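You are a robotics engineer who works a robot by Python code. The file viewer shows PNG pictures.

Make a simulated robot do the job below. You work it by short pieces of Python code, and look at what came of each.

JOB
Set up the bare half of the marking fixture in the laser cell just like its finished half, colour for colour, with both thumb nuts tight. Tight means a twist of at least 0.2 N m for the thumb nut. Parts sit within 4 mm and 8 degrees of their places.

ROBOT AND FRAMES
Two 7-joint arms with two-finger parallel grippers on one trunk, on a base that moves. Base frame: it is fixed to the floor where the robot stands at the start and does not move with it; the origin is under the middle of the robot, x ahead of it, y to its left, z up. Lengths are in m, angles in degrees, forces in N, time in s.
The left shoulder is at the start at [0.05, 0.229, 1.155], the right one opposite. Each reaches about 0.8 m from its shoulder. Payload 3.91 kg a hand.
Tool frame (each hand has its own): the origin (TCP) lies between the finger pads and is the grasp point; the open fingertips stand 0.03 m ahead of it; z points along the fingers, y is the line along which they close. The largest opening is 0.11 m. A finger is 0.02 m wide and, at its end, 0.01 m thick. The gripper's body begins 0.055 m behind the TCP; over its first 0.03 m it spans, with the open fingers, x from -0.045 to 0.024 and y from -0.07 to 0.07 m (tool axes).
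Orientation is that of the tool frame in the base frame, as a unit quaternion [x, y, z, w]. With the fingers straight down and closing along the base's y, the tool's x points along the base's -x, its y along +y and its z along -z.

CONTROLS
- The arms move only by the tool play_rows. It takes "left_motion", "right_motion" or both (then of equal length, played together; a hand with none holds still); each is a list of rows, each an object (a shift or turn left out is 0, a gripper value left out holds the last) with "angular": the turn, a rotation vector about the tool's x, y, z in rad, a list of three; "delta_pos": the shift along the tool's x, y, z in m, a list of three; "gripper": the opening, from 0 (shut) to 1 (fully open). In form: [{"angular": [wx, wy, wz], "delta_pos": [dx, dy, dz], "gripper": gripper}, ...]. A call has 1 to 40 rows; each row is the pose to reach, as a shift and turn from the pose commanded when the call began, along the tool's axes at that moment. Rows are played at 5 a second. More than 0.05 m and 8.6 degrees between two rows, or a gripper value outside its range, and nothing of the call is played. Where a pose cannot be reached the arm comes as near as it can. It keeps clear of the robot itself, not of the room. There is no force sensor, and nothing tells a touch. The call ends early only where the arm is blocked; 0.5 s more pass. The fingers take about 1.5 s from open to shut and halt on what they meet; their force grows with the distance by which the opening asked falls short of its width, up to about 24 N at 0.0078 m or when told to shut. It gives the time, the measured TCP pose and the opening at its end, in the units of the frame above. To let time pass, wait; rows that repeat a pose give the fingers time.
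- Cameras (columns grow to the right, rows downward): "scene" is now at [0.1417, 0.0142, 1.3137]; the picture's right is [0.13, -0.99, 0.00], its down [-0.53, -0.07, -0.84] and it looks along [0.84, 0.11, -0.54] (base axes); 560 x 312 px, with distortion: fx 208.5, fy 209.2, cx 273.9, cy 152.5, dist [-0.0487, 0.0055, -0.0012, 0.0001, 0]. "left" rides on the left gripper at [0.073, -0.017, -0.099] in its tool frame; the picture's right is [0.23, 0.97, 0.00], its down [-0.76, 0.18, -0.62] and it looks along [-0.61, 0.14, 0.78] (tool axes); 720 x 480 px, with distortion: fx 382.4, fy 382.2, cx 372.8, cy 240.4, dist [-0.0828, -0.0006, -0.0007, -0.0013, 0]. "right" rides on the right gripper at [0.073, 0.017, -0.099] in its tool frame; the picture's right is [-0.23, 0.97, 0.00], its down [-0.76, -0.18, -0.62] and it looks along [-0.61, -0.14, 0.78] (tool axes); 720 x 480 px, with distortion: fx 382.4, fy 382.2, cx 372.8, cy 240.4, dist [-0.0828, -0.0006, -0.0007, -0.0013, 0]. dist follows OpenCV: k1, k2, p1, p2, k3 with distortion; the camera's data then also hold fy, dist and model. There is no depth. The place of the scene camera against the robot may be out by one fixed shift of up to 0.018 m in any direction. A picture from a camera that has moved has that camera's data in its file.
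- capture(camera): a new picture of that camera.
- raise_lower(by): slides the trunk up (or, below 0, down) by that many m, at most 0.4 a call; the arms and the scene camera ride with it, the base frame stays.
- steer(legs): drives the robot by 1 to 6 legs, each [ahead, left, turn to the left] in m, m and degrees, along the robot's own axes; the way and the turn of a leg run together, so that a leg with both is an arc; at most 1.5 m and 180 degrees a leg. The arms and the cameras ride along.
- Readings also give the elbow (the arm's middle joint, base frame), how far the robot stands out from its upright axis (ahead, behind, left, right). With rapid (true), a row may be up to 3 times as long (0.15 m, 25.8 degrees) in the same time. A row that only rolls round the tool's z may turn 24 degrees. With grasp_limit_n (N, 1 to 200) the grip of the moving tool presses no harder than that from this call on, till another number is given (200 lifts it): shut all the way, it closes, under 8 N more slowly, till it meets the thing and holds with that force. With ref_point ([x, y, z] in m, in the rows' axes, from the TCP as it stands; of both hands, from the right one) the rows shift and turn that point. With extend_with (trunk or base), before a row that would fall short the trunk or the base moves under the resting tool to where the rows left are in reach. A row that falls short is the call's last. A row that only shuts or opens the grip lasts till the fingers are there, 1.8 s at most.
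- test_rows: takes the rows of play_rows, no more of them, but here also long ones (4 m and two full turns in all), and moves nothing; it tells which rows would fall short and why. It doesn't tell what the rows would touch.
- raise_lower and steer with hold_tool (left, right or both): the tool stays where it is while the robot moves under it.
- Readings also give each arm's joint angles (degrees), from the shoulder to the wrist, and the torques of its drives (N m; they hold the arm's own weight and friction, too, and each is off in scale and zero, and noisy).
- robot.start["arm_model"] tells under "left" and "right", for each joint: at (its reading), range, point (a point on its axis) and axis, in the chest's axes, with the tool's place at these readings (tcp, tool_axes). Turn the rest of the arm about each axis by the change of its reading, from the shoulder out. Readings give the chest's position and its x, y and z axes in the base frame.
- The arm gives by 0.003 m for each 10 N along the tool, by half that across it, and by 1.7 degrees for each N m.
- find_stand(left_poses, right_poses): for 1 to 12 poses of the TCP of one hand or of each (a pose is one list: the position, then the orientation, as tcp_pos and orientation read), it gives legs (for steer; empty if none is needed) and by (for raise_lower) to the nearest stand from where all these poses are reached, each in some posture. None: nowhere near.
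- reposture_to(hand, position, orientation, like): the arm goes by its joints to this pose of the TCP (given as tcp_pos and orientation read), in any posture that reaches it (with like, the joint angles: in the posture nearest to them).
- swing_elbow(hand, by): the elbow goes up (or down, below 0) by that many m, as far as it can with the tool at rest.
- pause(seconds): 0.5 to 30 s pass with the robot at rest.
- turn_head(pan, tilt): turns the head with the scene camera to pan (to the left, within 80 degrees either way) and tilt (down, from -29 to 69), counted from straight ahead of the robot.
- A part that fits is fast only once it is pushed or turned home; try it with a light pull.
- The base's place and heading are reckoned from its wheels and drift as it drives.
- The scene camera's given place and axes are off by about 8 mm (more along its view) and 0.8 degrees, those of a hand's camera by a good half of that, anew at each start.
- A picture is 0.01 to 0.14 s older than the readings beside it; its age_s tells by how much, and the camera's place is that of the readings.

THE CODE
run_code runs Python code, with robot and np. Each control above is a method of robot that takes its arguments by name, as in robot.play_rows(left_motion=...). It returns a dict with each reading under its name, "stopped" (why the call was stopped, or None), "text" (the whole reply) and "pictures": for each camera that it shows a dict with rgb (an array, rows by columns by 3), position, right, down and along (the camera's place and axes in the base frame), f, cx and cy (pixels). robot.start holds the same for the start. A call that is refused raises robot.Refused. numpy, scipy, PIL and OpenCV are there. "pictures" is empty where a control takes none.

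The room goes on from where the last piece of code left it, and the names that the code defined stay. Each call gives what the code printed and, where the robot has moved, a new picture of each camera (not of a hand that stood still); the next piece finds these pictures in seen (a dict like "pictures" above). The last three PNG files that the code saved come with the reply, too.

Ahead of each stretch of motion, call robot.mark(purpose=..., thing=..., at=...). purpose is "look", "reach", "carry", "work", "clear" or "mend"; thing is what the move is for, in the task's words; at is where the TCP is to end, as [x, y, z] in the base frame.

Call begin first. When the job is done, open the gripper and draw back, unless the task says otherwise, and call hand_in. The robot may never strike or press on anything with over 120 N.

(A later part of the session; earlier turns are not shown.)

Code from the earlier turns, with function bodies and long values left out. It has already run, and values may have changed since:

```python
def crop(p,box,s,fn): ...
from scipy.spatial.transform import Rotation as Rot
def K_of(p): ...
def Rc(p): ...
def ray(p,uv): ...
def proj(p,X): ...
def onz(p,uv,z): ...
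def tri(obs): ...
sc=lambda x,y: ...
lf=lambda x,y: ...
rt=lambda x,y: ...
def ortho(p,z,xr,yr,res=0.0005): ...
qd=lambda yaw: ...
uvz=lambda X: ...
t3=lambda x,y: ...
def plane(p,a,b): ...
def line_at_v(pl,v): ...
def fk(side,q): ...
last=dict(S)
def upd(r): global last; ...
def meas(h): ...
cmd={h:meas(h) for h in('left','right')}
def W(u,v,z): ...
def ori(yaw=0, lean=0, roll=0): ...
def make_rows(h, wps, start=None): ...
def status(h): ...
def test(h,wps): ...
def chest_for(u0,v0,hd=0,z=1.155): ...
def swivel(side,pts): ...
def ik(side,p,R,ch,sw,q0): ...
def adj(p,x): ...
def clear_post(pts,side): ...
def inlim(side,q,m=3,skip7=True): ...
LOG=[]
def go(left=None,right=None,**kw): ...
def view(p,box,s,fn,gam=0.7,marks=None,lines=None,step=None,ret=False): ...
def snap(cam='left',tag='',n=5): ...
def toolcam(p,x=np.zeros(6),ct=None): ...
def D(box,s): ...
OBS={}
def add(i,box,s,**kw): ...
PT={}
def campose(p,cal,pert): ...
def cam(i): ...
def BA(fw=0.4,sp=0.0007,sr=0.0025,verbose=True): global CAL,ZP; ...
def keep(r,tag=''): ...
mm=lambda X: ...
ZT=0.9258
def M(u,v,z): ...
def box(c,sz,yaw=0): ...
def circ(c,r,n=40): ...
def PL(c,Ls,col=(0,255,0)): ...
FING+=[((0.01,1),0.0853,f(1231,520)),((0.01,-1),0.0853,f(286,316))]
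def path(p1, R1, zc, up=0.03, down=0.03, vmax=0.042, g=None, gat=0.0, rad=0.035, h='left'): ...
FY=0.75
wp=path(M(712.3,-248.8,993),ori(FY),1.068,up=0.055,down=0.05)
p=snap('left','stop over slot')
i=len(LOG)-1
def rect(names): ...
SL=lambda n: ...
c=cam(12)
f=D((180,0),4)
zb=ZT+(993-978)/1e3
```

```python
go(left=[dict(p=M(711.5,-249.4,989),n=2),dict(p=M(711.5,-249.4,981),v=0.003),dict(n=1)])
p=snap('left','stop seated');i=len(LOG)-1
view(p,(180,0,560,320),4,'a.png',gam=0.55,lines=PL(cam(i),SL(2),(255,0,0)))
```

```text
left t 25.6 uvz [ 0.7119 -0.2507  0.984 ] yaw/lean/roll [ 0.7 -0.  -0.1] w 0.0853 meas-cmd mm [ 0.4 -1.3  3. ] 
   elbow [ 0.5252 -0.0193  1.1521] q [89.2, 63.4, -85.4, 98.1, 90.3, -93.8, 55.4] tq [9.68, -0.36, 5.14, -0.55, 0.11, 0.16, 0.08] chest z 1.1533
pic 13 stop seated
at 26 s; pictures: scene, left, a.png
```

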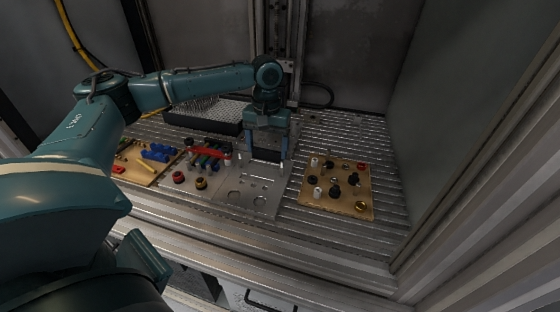

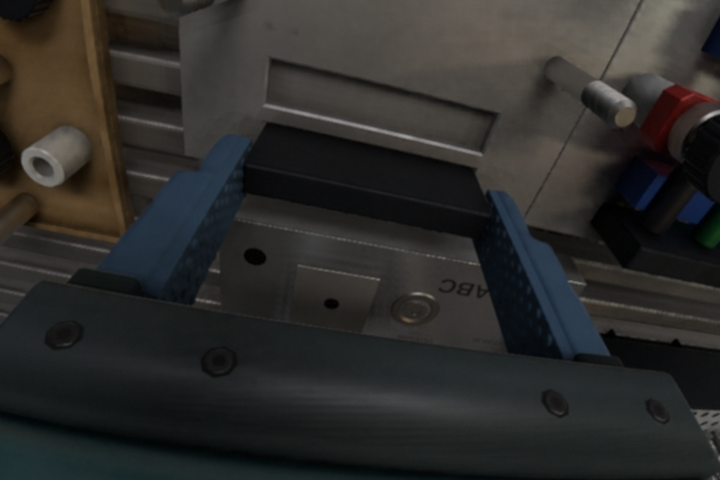

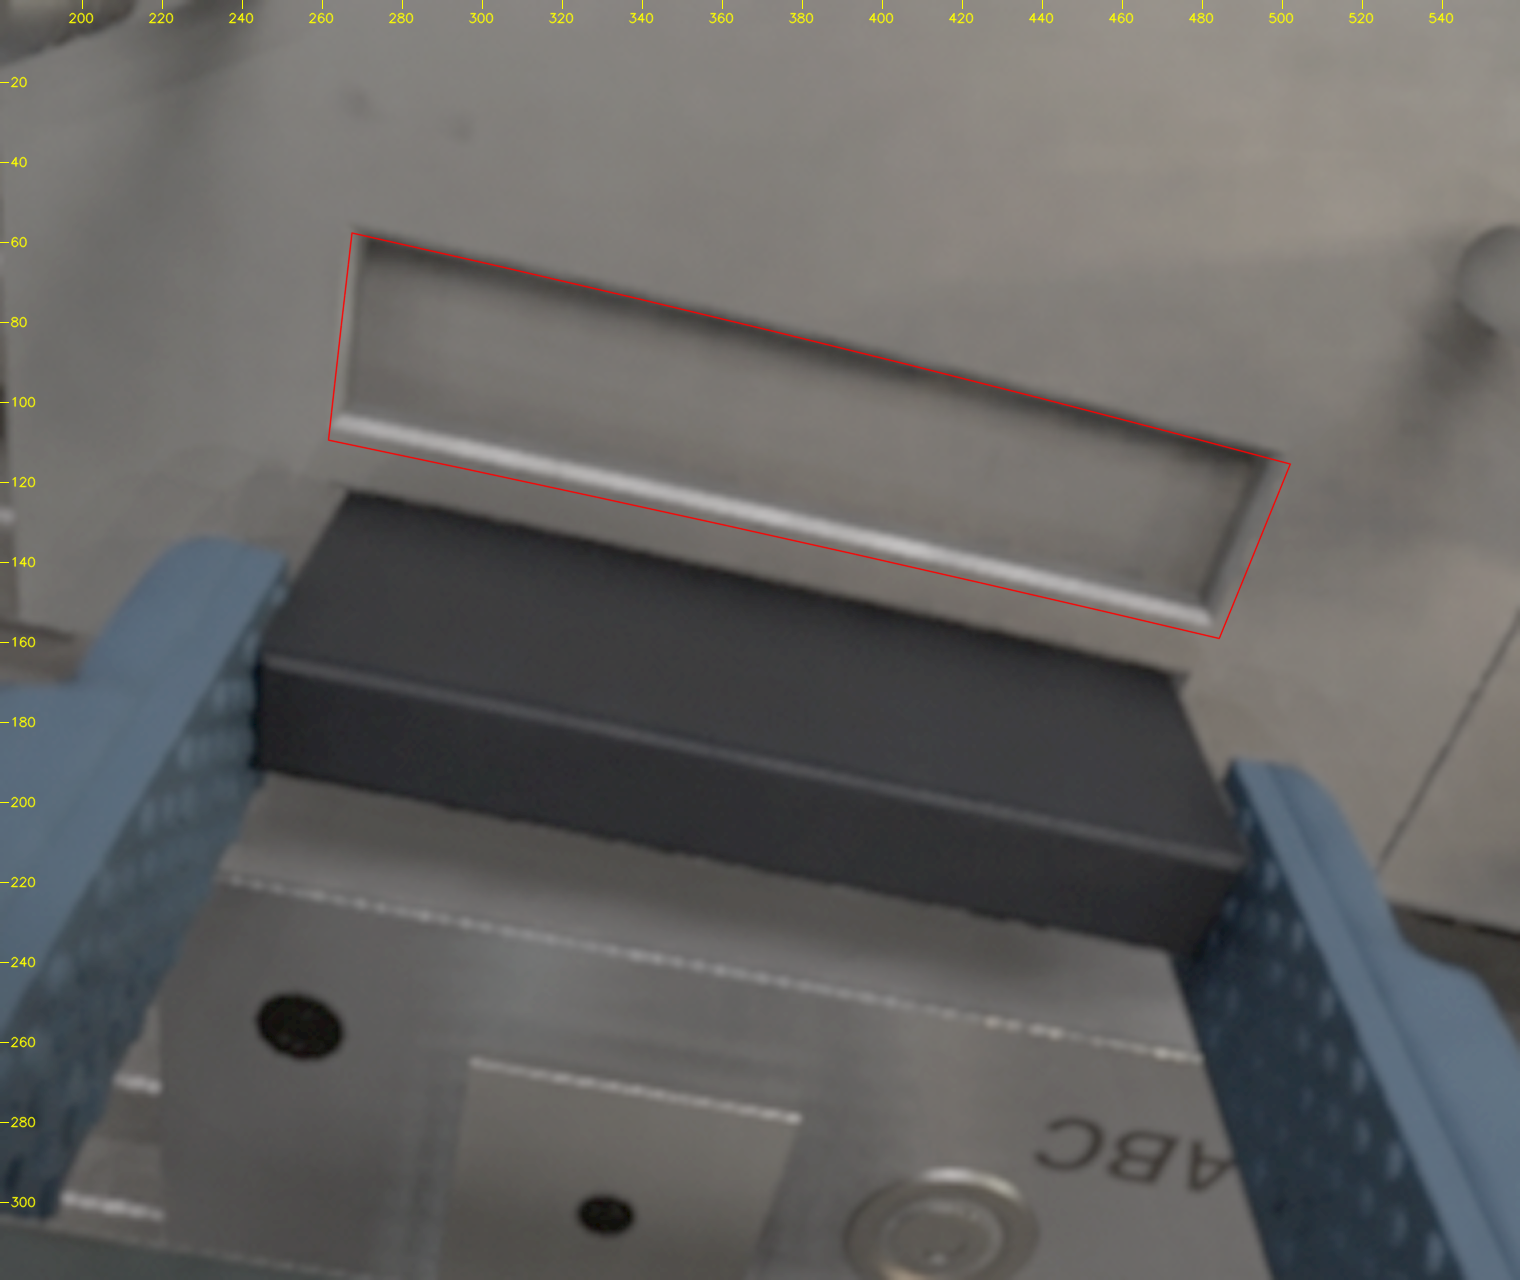

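```python
robot.mark(purpose='clear',thing='black end stop',at=M(711.5,-249.4,1030).tolist())
go(left=[dict(p=M(711.5,-249.4,983.3),n=1),dict(g=0.10,n=1)])
robot.mark(purpose='reach',thing='blue V-block',at=M(654.8,58.5,964).tolist())
go(left=path(M(654.8,58.5,995),ori(0.8),1.045,up=0.03,down=0.02,g=0.104))
p=snap('left','over vb2');i=len(LOG)-1
view(p,(180,0,560,260),4,'a.png',gam=0.55,lines=PL(cam(i),box(M(654.8,58.5,925.8),(16,86,20),0.8)))
```

```text
left t 26.3 uvz [ 0.7127 -0.2503  0.9825] yaw/lean/roll [ 0.7 -0.  -0.1] w 0.1004 meas-cmd mm [ 1.2 -0.9 -0.8] 
   elbow [ 0.5252 -0.0193  1.1521] q [89.1, 63.4, -85.4, 98.2, 90.2, -93.8, 55.5] tq [11.58, -0.27, 6.37, -0.38, 0.04, 0.08, 0.16] chest z 1.1531
left t 29.6 uvz [0.6563 0.0567 0.9962] yaw/lean/roll [ 0.7 -0.  -0.1] w 0.1042 meas-cmd mm [ 1.5 -1.8  1.2] 
   elbow [0.3577 0.0868 1.1563] q [92.8, 100.1, -86.4, 89.4, 89.6, -96.3, 10.0] tq [4.12, -0.76, 6.54, 0.11, 0.05, 0.18, 0.15] chest z 1.1538
pic 14 over vb2
at 30 s; pictures: scene, left, a.png
```

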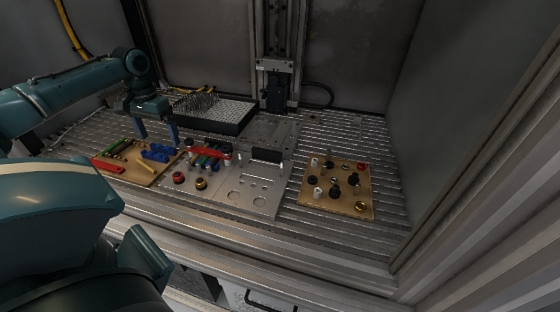

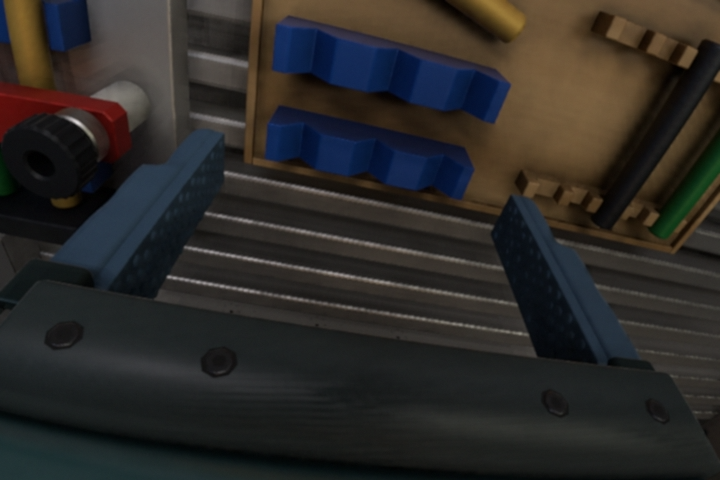

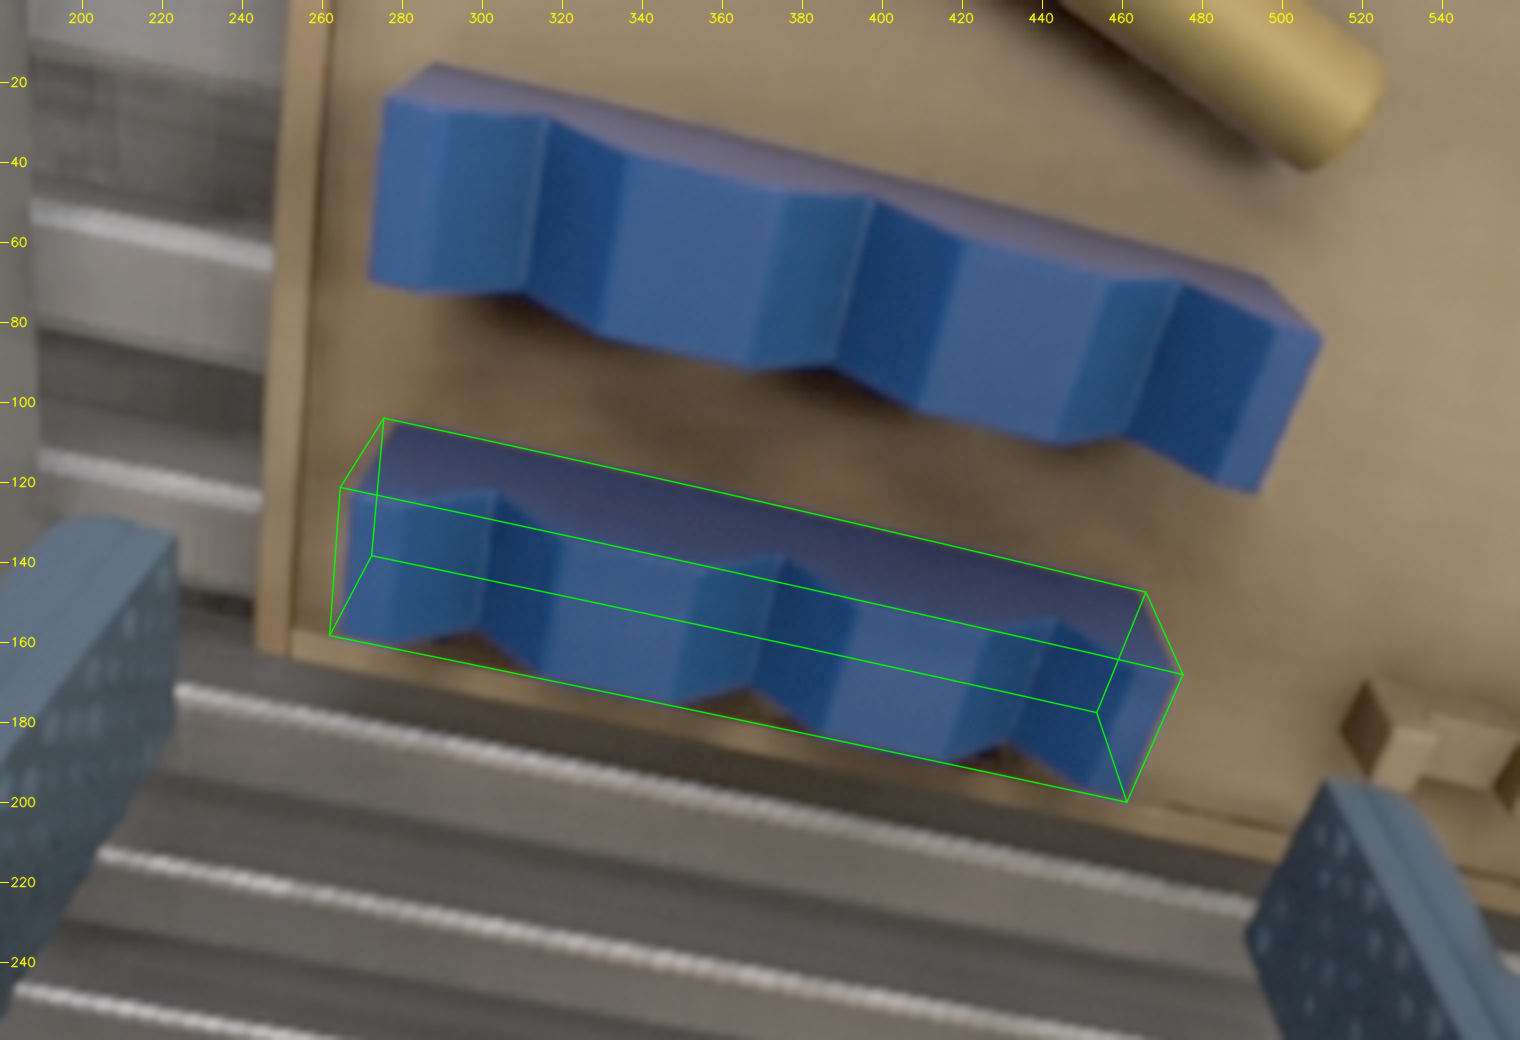

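```python
add(14,(180,0),4,vb1fl=(1256,494),vb1nl=(1325,339),vb1fr=(367,281),vb1nr=(385,96),vb1nrb=(434,61),vb2fl=(1123,800),vb2nl=(1179,679))
go(left=[dict(p=M(655.1,58.9,964),R=ori(0.6),v=0.008),dict(g=0.0,n=1)],grasp_limit_n=18)
p=snap('left','vb2 gripped');i=len(LOG)-1
view(p,(180,30,560,290),4,'a.png',gam=0.55,lines=PL(cam(i),box(M(655.1,58.9,925.8),(16,84.5,20),0.6)))
assert 0.082<last['left_width']<0.088
robot.mark(purpose='carry',thing='blue V-block',at=M(688.6,-249.6,969.5).tolist())
go(left=path(M(688.6,-249.8,979),ori(FY),1.052,up=0.055,down=0.055))
p=snap('left','vb2 over slot');i=len(LOG)-1
view(p,(180,0,560,260),4,'b.png',gam=0.55,lines=PL(cam(i),SL(2)+SL(1),(255,0,0))+PL(cam(i),box(M(688.6,-249.8,940.8),(16,84.5,20),FY)))
view(p,(180,0,560,260),4,'c.png',gam=0.55)
```

```text
left t 31.9 uvz [0.6578 0.0583 0.9642] yaw/lean/roll [ 0.7 -0.1 -0.1] w 0.0857 meas-cmd mm [ 2.7 -0.6  0.2] 
   elbow [0.3569 0.0873 1.1547] q [89.9, 100.1, -90.0, 89.2, 90.1, -89.9, 9.9] tq [4.14, -0.27, 6.41, -0.41, 0.02, 0.08, 0.09] chest z 1.1538
pic 15 vb2 gripped
left t 35.4 uvz [ 0.6887 -0.2502  0.9795] yaw/lean/roll [ 0.7 -0.1 -0.1] w 0.0857 meas-cmd mm [ 0.1 -0.4  0.5] 
   elbow [ 0.5156 -0.0039  1.1477] q [87.0, 66.0, -83.6, 104.2, 89.8, -93.8, 58.9] tq [10.77, 0.53, 6.83, -0.15, -0.05, 0.19, 0.16] chest z 1.1535
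pic 16 vb2 over slot
at 35 s; pictures: scene, left, a.png, b.png, c.png
```

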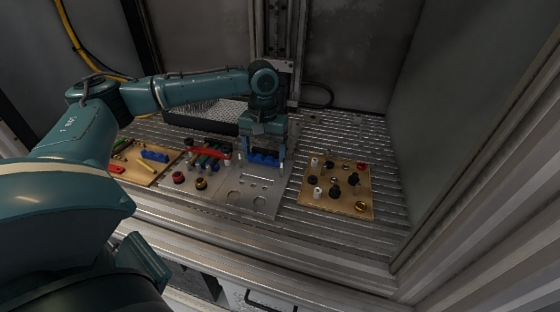

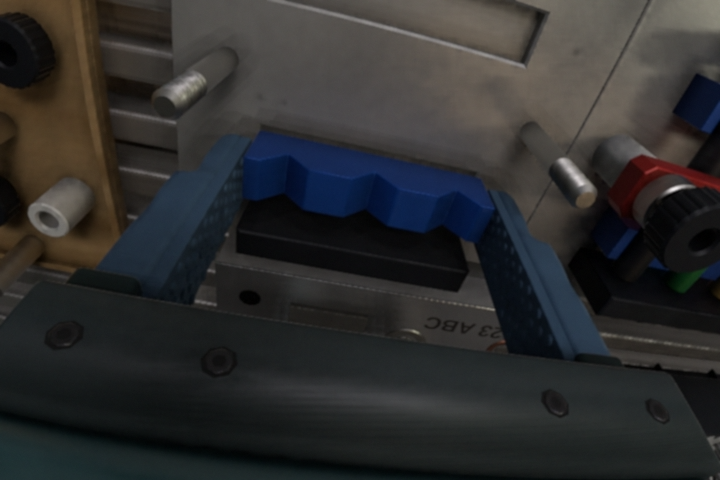

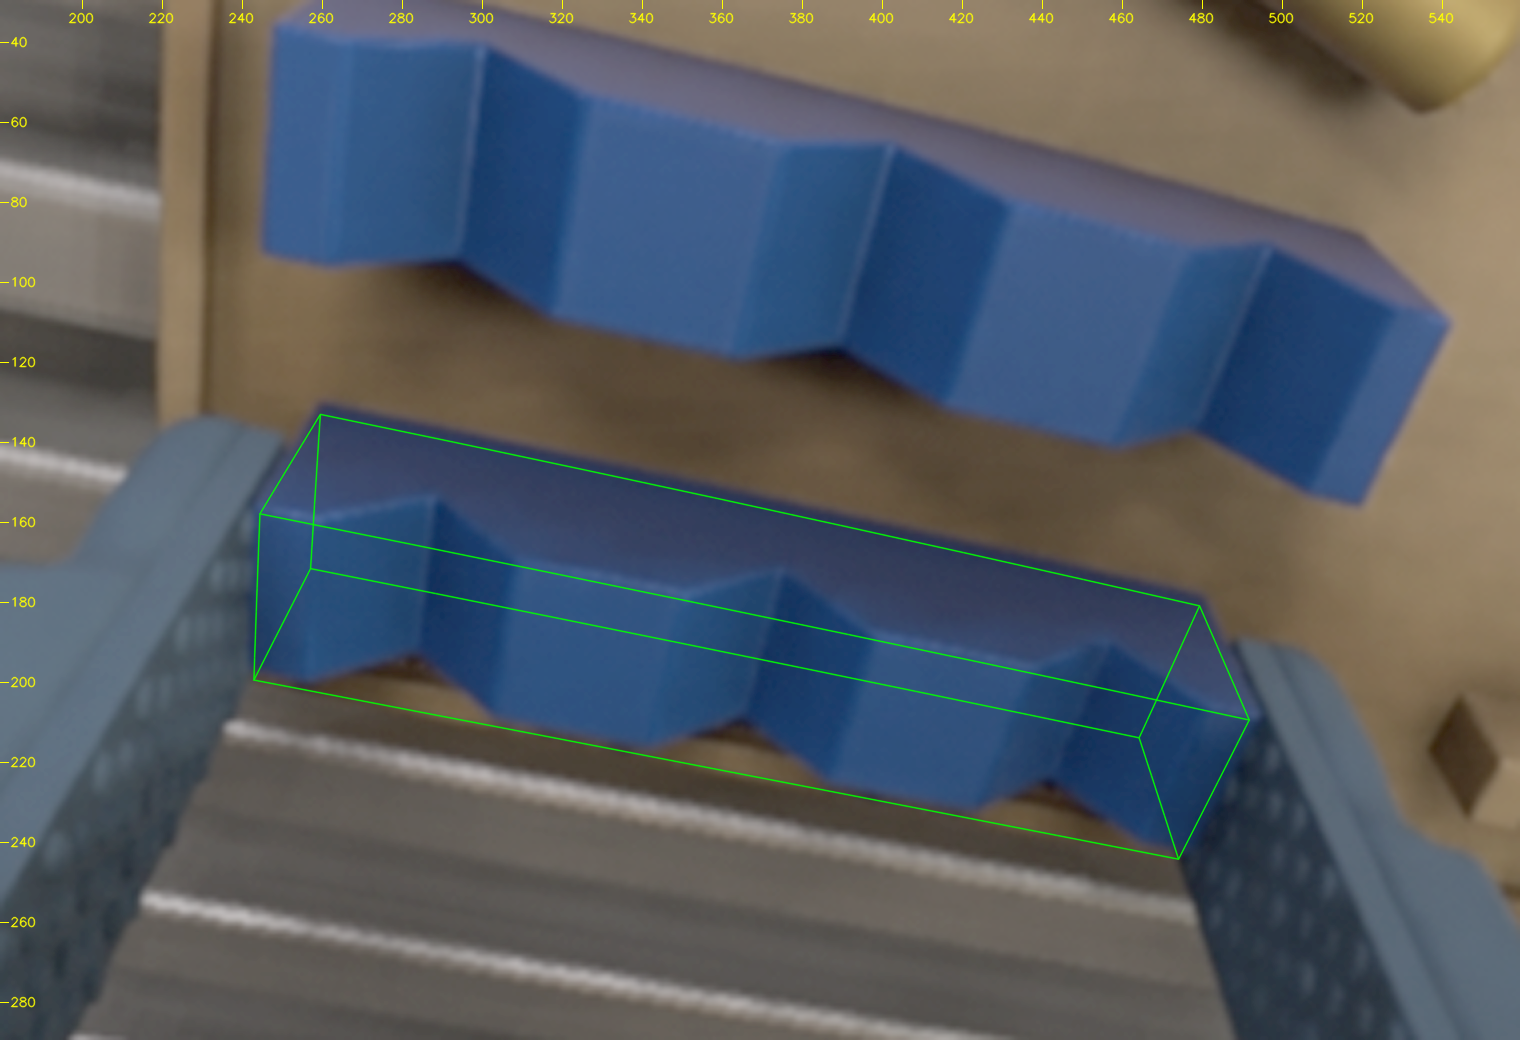

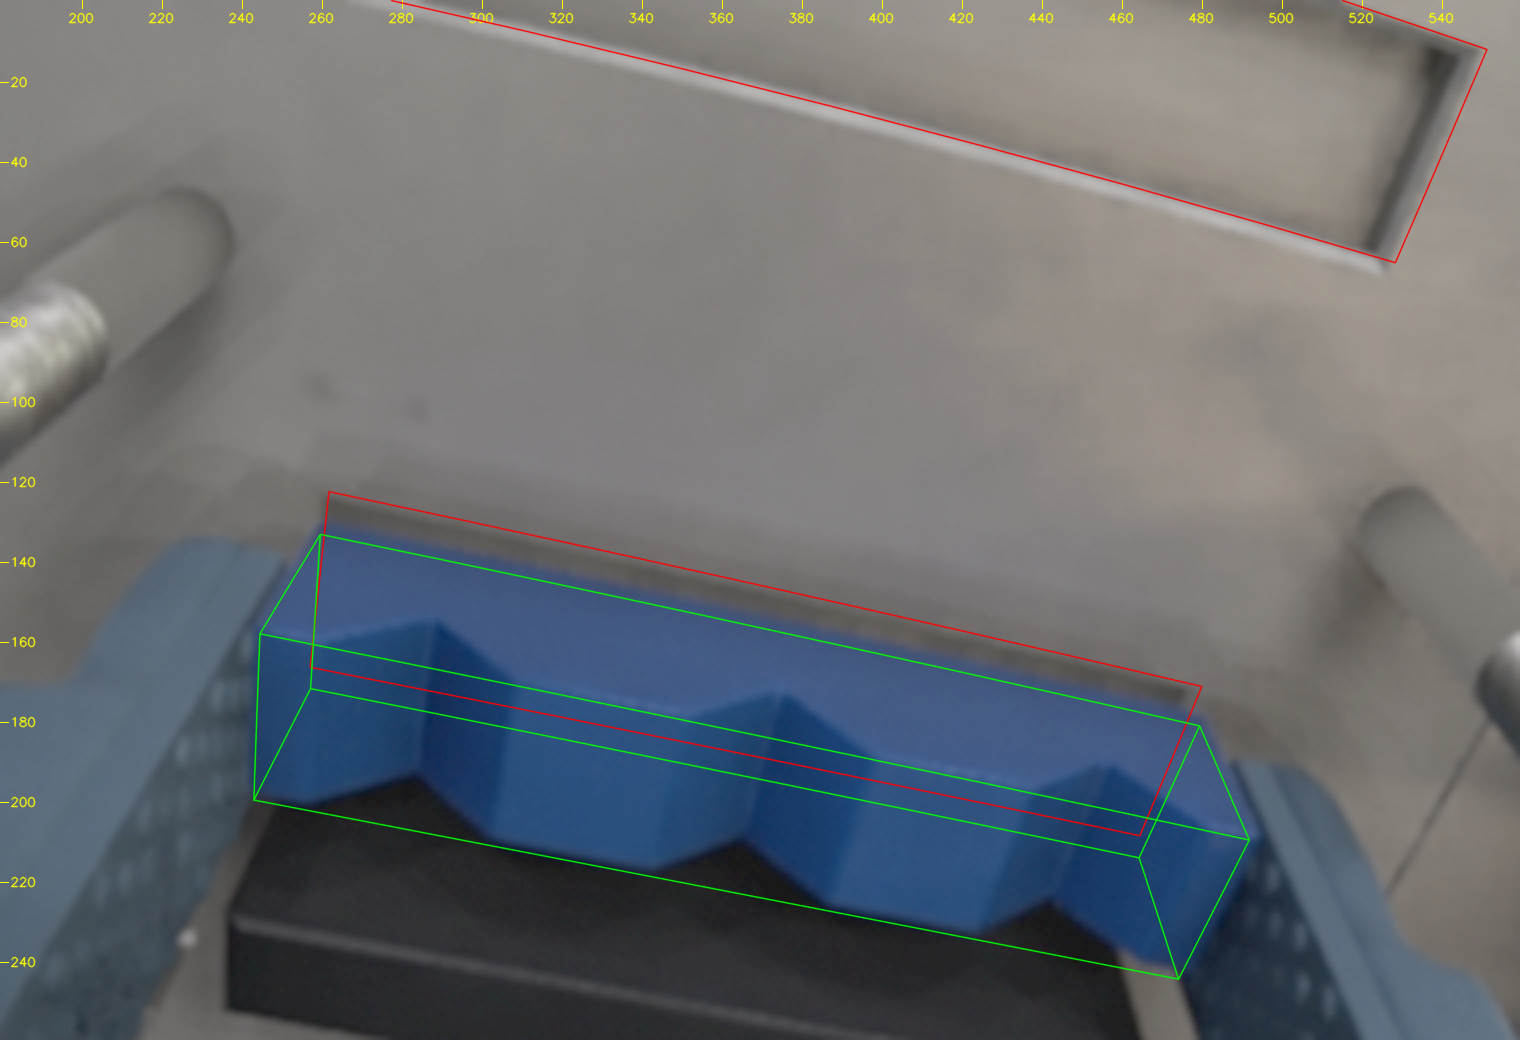

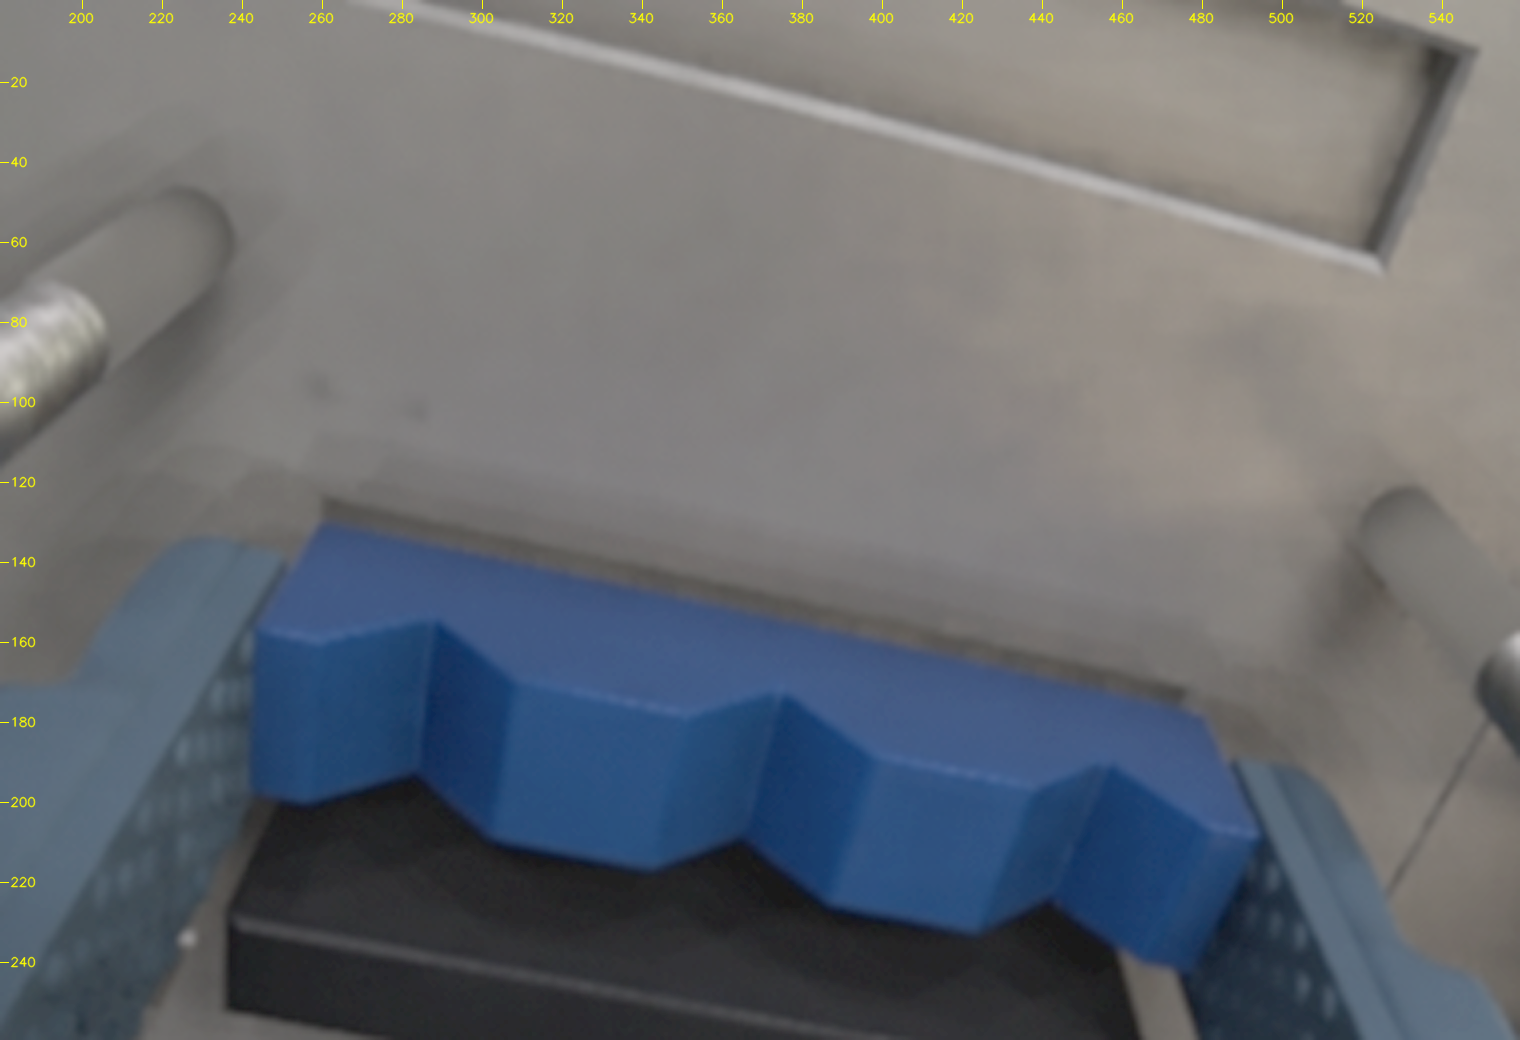

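```python
add(16,(180,0),4,s1nl=(1483,48),s1fl=(1388,278),s2nr=(321,494),s2nl=(1193,689))
OBS[16].update(bh=(250,297.5),spA=(48,218),studL=(586,198),studR=(163.5,107),st2=(577,52))
add(15,(180,30),4,vb1fl=(1361,506),vb1nl=(1453,322),vb1fr=(260,252),vb1nr=(273,25))
BA(verbose=False)
c=cam(16);f=D((180,0),4)
for dz in(-1,0,1):
    a,b=onz(c,f(322,521),0.9408+dz/1e3),onz(c,f(1203,715),0.9408+dz/1e3);print(dz,mm(a),mm(b),np.linalg.norm(a-b))
print([mm(onz(c,f(*a),0.9608)) for a in[(254,626),(1258,832),(1193,974),(249,796)]])
print([mm(onz(c,f(*a),0.9344)) for a in[(321,494),(1193,689)]])
for k in['s2nr','s2nl','s2fr','s2fl','s1nr','s1nl','s1fr','s1fl','studL','studR','vb1fl','vb1nl','vb1fr','vb1nr','vb1nrb','vb1frb']: print(k,mm(PT[k]))
```

```text
CAL mm [-3.0113  2.2848  7.0042] deg [ 0.0521  0.0185 -0.2132] sd [0.4633 0.4049 0.5029] [0.1675 0.1338 0.1173] plate [ 0.9345 -0.0006  0.0002] 0.0011207346442322797
finger res [-1.1 -0.2  0.1  0.9 -0.2 -0.6 -0.7  1.3 -0.2 -0.6  1.6 -0.3]
6 rms 0.39 pert [0.5 0.7 0.8] [ 0.01  0.06 -0.1 ] {'studR': [-0.3, 1.5]}
7 rms 0.42 pert [-0.  -0.6 -2.3] [ 0.2  -0.02  0.19] {'vb1fl': [-0.1, -1.2]}
8 rms 0.32 pert [-0.9 -1.1  0.4] [-0.47  0.05 -0.03] {}
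9 rms 0.34 pert [ 0.4  0.3 -0.3] [ 0.02  0.03 -0.09] {}
10 rms 0.12 pert [-0.2  0.2  0.3] [ 0.02 -0.03  0.06] {}
12 rms 0.39 pert [0.3 0.1 0.2] [-0.01 -0.1  -0.09] {}
14 rms 0.28 pert [-0.5 -0.3  0.7] [-0.    0.01  0.04] {}
15 rms 0.17 pert [ 0.8 -0.  -0.5] [-0.02 -0.03  0.04] {}
16 rms 0.45 pert [-0.3  0.5 -0.2] [ 0.01 -0.02  0.02] {'s1fl': [-0.0, -1.5]}
-1 [ 680.  -291.7  939.8] [ 678.9 -206.9  939.8] 0.08477107757768008
0 [ 679.5 -291.5  940.8] [ 678.4 -207.4  940.8] 0.08412358585319406
1 [ 679.  -291.3  941.8] [ 678.  -207.8  941.8] 0.08347609412870804
[array([ 680.2, -292.1,  960.8]), array([ 678.6, -206.9,  960.8]), array([ 694.7, -205.9,  960.8]), array([ 696.4, -291.8,  960.8])]
[array([ 679.9, -293.1,  934.4]), array([ 678.9, -206.7,  934.4])]
s2nr [ 679.9 -293.1  934.5]
s2nl [ 678.9 -206.6  934.5]
s2fr [ 698.7 -293.6  934.4]
s2fl [ 697.2 -205.7  934.4]
s1nr [ 620.3 -294.5  934.5]
s1nl [ 618.9 -206.8  934.6]
s1fr [ 638.2 -293.8  934.5]
s1fl [ 637.  -206.3  934.4]
studL [ 657.9 -193.4  981.2]
studR [ 658.8 -305.6  983.6]
vb1fl [626.2 100.8 945.8]
vb1nl [610.5 100.1 946.8]
vb1fr [627.6  15.5 945.1]
vb1nr [612.1  15.2 944.5]
vb1nrb [612.   15.7 924.5]
vb1frb [627.   13.8 925.9]
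at 35 s; pictures: none, as the robot has not moved
```

```python
ZT=0.9248
go(left=[dict(p=M(689.6,-250.3,976.5),n=1),dict(p=M(689.6,-250.3,968.3),v=0.003),dict(n=1)])
p=snap('left','vb2 seated');i=len(LOG)-1
view(p,(180,0,560,300),4,'a.png',gam=0.55,lines=PL(cam(i),SL(1),(255,0,0)))
```

```text
left t 36.5 uvz [ 0.6895 -0.2513  0.969 ] yaw/lean/roll [ 0.7 -0.1 -0.1] w 0.0857 meas-cmd mm [-0.1 -1.   0.7] 
   elbow [ 0.5159 -0.007   1.1478] q [86.3, 65.9, -85.1, 104.0, 89.0, -91.8, 58.8] tq [11.17, -0.36, 6.83, -0.28, -0.02, 0.08, 0.18] chest z 1.1579
pic 17 vb2 seated
at 37 s; pictures: scene, left, a.png
```

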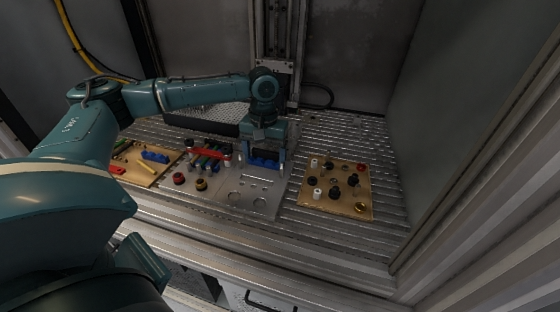

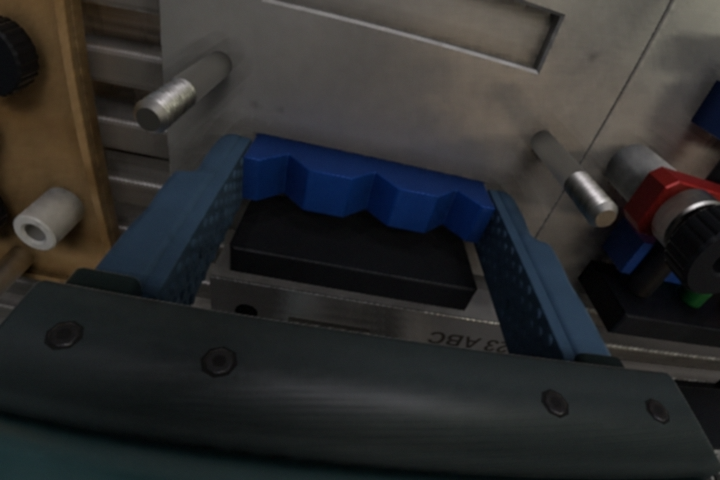

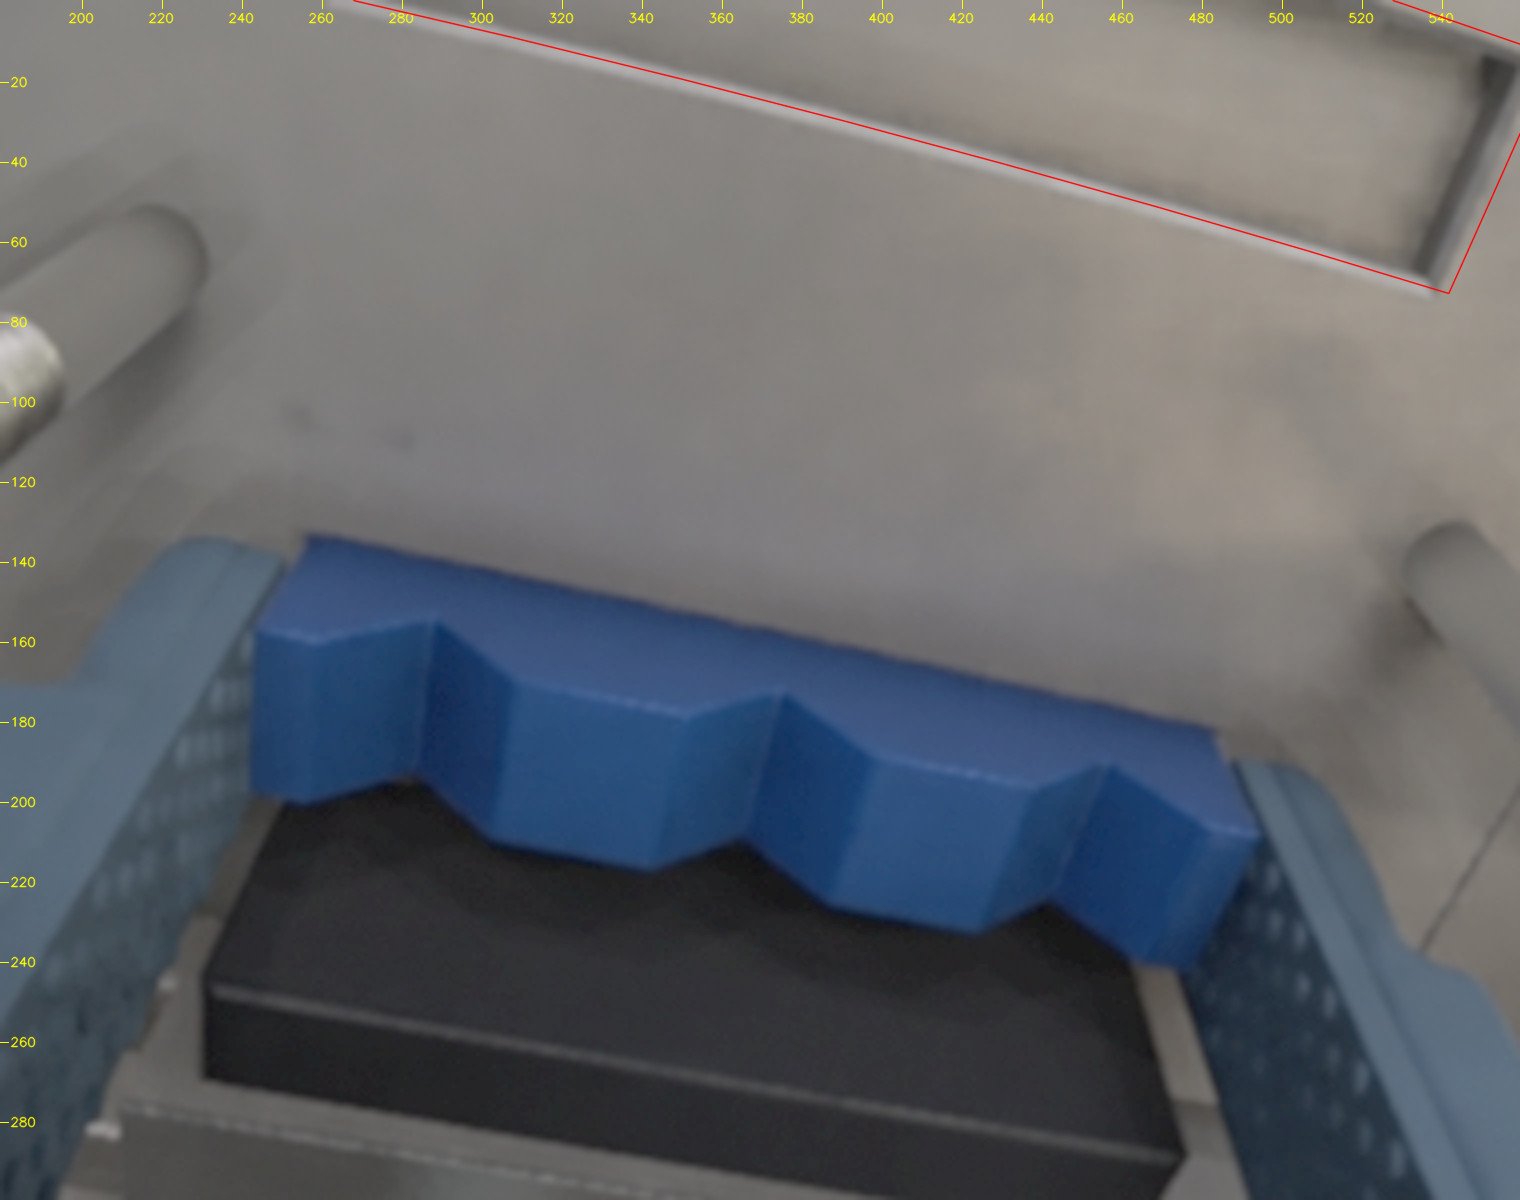

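```python
robot.mark(purpose='clear',thing='blue V-block',at=M(689.6,-250.3,1030).tolist())
go(left=[dict(g=0.10,n=1)])
robot.mark(purpose='reach',thing='second blue V-block',at=M(619.1,57.9,964).tolist())
go(left=path(M(619.1,57.9,964),ori(0.9),1.045,up=0.045,down=0.045,g=0.102))
p=snap('left','at vb1');i=len(LOG)-1
view(p,(180,30,560,290),4,'a.png',gam=0.55,lines=PL(cam(i),box(M(619.1,57.9,925),(16,85,20.5),0.9)))
```

```text
left t 37.1 uvz [ 0.6895 -0.2514  0.969 ] yaw/lean/roll [ 0.7 -0.1 -0.1] w 0.0997 meas-cmd mm [-0.1 -1.1  0.7] 
   elbow [ 0.5145 -0.0081  1.1475] q [86.3, 65.9, -85.1, 104.0, 89.0, -91.8, 58.8] tq [10.93, 0.23, 6.37, -0.35, 0.03, 0.07, 0.14] chest z 1.1579
left t 40.5 uvz [0.6181 0.056  0.964 ] yaw/lean/roll [ 0.7 -0.  -0.1] w 0.1017 meas-cmd mm [-1.  -1.9  0. ] 
   elbow [0.32   0.0951 1.1517] q [90.5, 107.1, -90.0, 98.0, 90.0, -90.5, 11.6] tq [2.3, 0.05, 6.14, -0.04, 0.06, 0.15, 0.07] chest z 1.1524
pic 18 at vb1
at 40 s; pictures: scene, left, a.png
```

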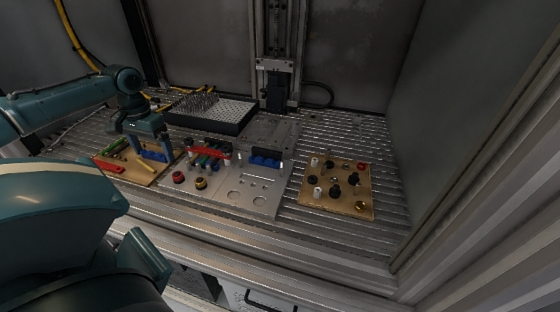

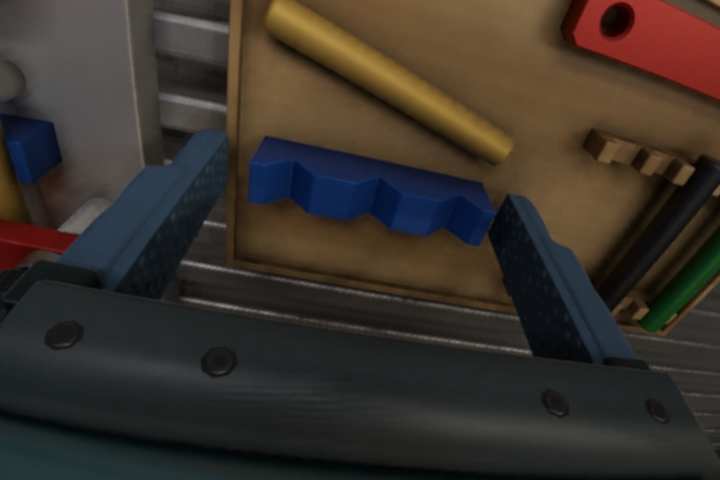

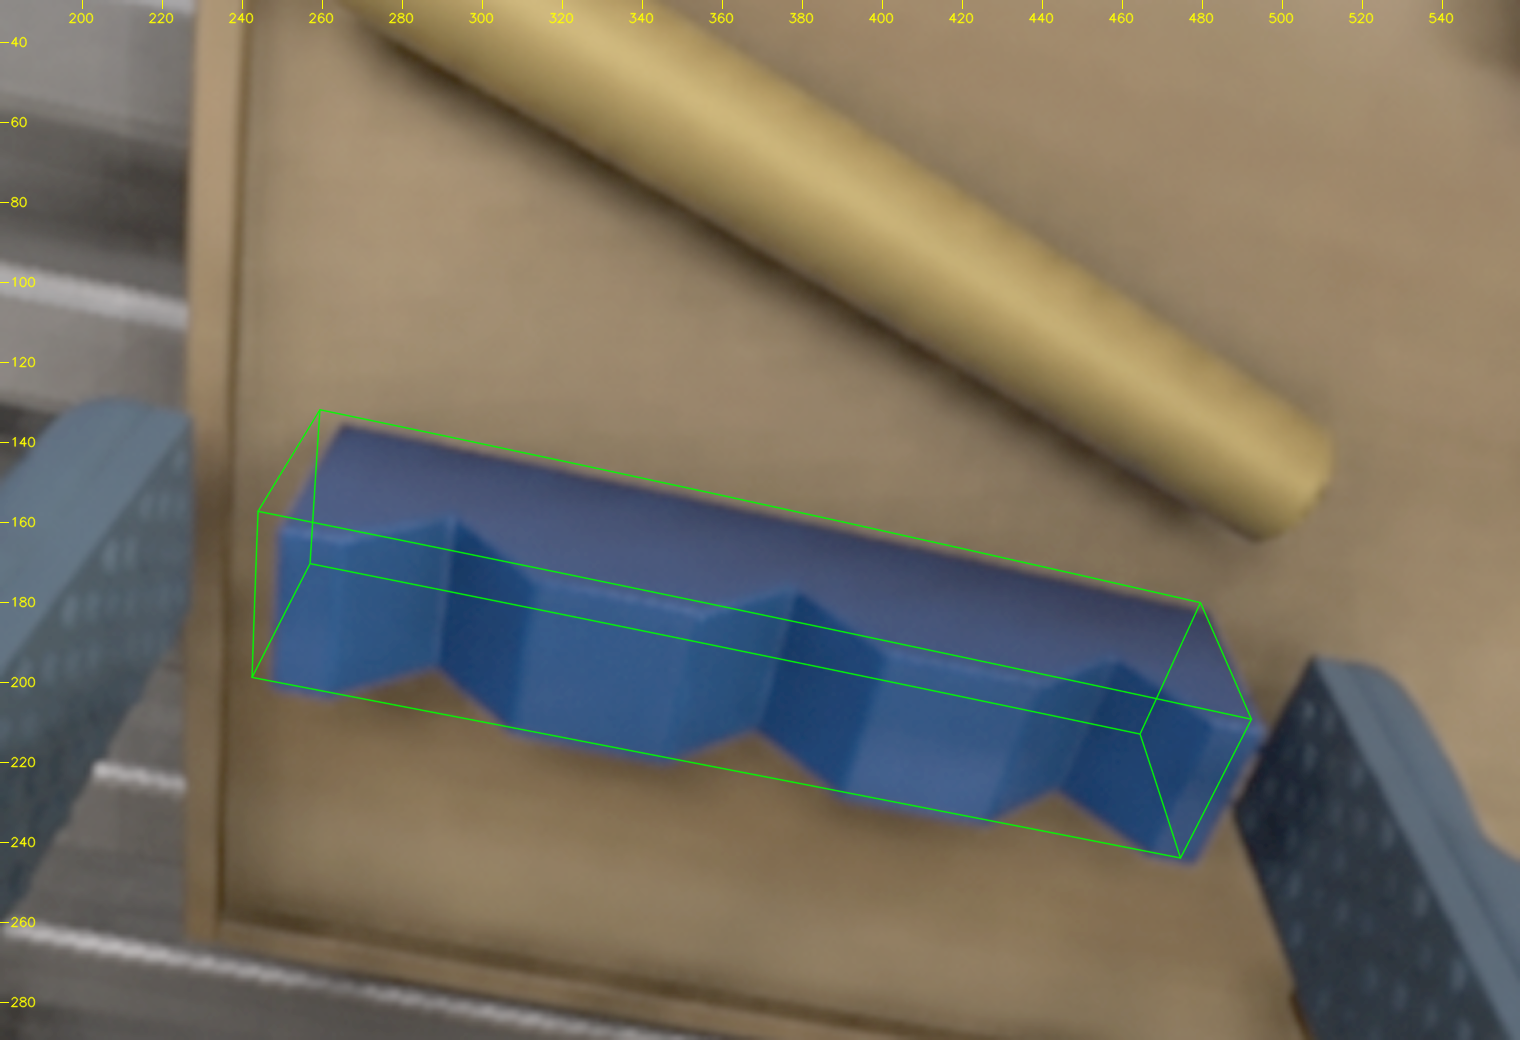

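```python
add(18,(180,30),4,vb1fl=(1195,865),vb1nl=(1268,731),vb1fr=(270,691),vb1nr=(279,527),vb1nrb=(341,423))
go(left=[dict(g=0.0,n=1)],grasp_limit_n=18)
assert 0.082<last['left_width']<0.088
robot.mark(purpose='carry',thing='second blue V-block',at=M(628,-250.7,969).tolist())
go(left=path(M(628.0,-250.7,979),ori(FY),1.052,up=0.055,down=0.055))
p=snap('left','vb1 over slot');i=len(LOG)-1
view(p,(180,0,560,260),4,'b.png',gam=0.55,lines=PL(cam(i),SL(1)+[circ(PT[k],6.6) for k in('hR','hM','hL')],(255,0,0))+PL(cam(i),box(M(628.7,-250.7,939.8),(16,85,20.5),FY)))
view(p,(180,0,560,260),4,'c.png',gam=0.55)
```

```text
left t 41.6 uvz [0.618  0.056  0.9639] yaw/lean/roll [ 0.7 -0.  -0.1] w 0.0857 meas-cmd mm [-1.1 -1.9 -0.1] 
   elbow [0.32   0.0951 1.1517] q [90.5, 107.1, -90.0, 98.0, 90.0, -90.4, 11.6] tq [2.81, -0.63, 6.34, -0.31, 0.01, 0.08, 0.09] chest z 1.1524
left t 44.9 uvz [ 0.6293 -0.2533  0.9808] yaw/lean/roll [ 0.7 -0.1 -0.1] w 0.0858 meas-cmd mm [ 1.3 -2.6  1.8] 
   elbow [0.4923 0.0166 1.153 ] q [88.2, 71.7, -85.0, 118.6, 91.1, -93.1, 67.7] tq [9.29, -0.11, 6.35, 0.06, -0.03, 0.13, 0.11] chest z 1.1552
pic 19 vb1 over slot
at 45 s; pictures: scene, left, b.png, c.png
```

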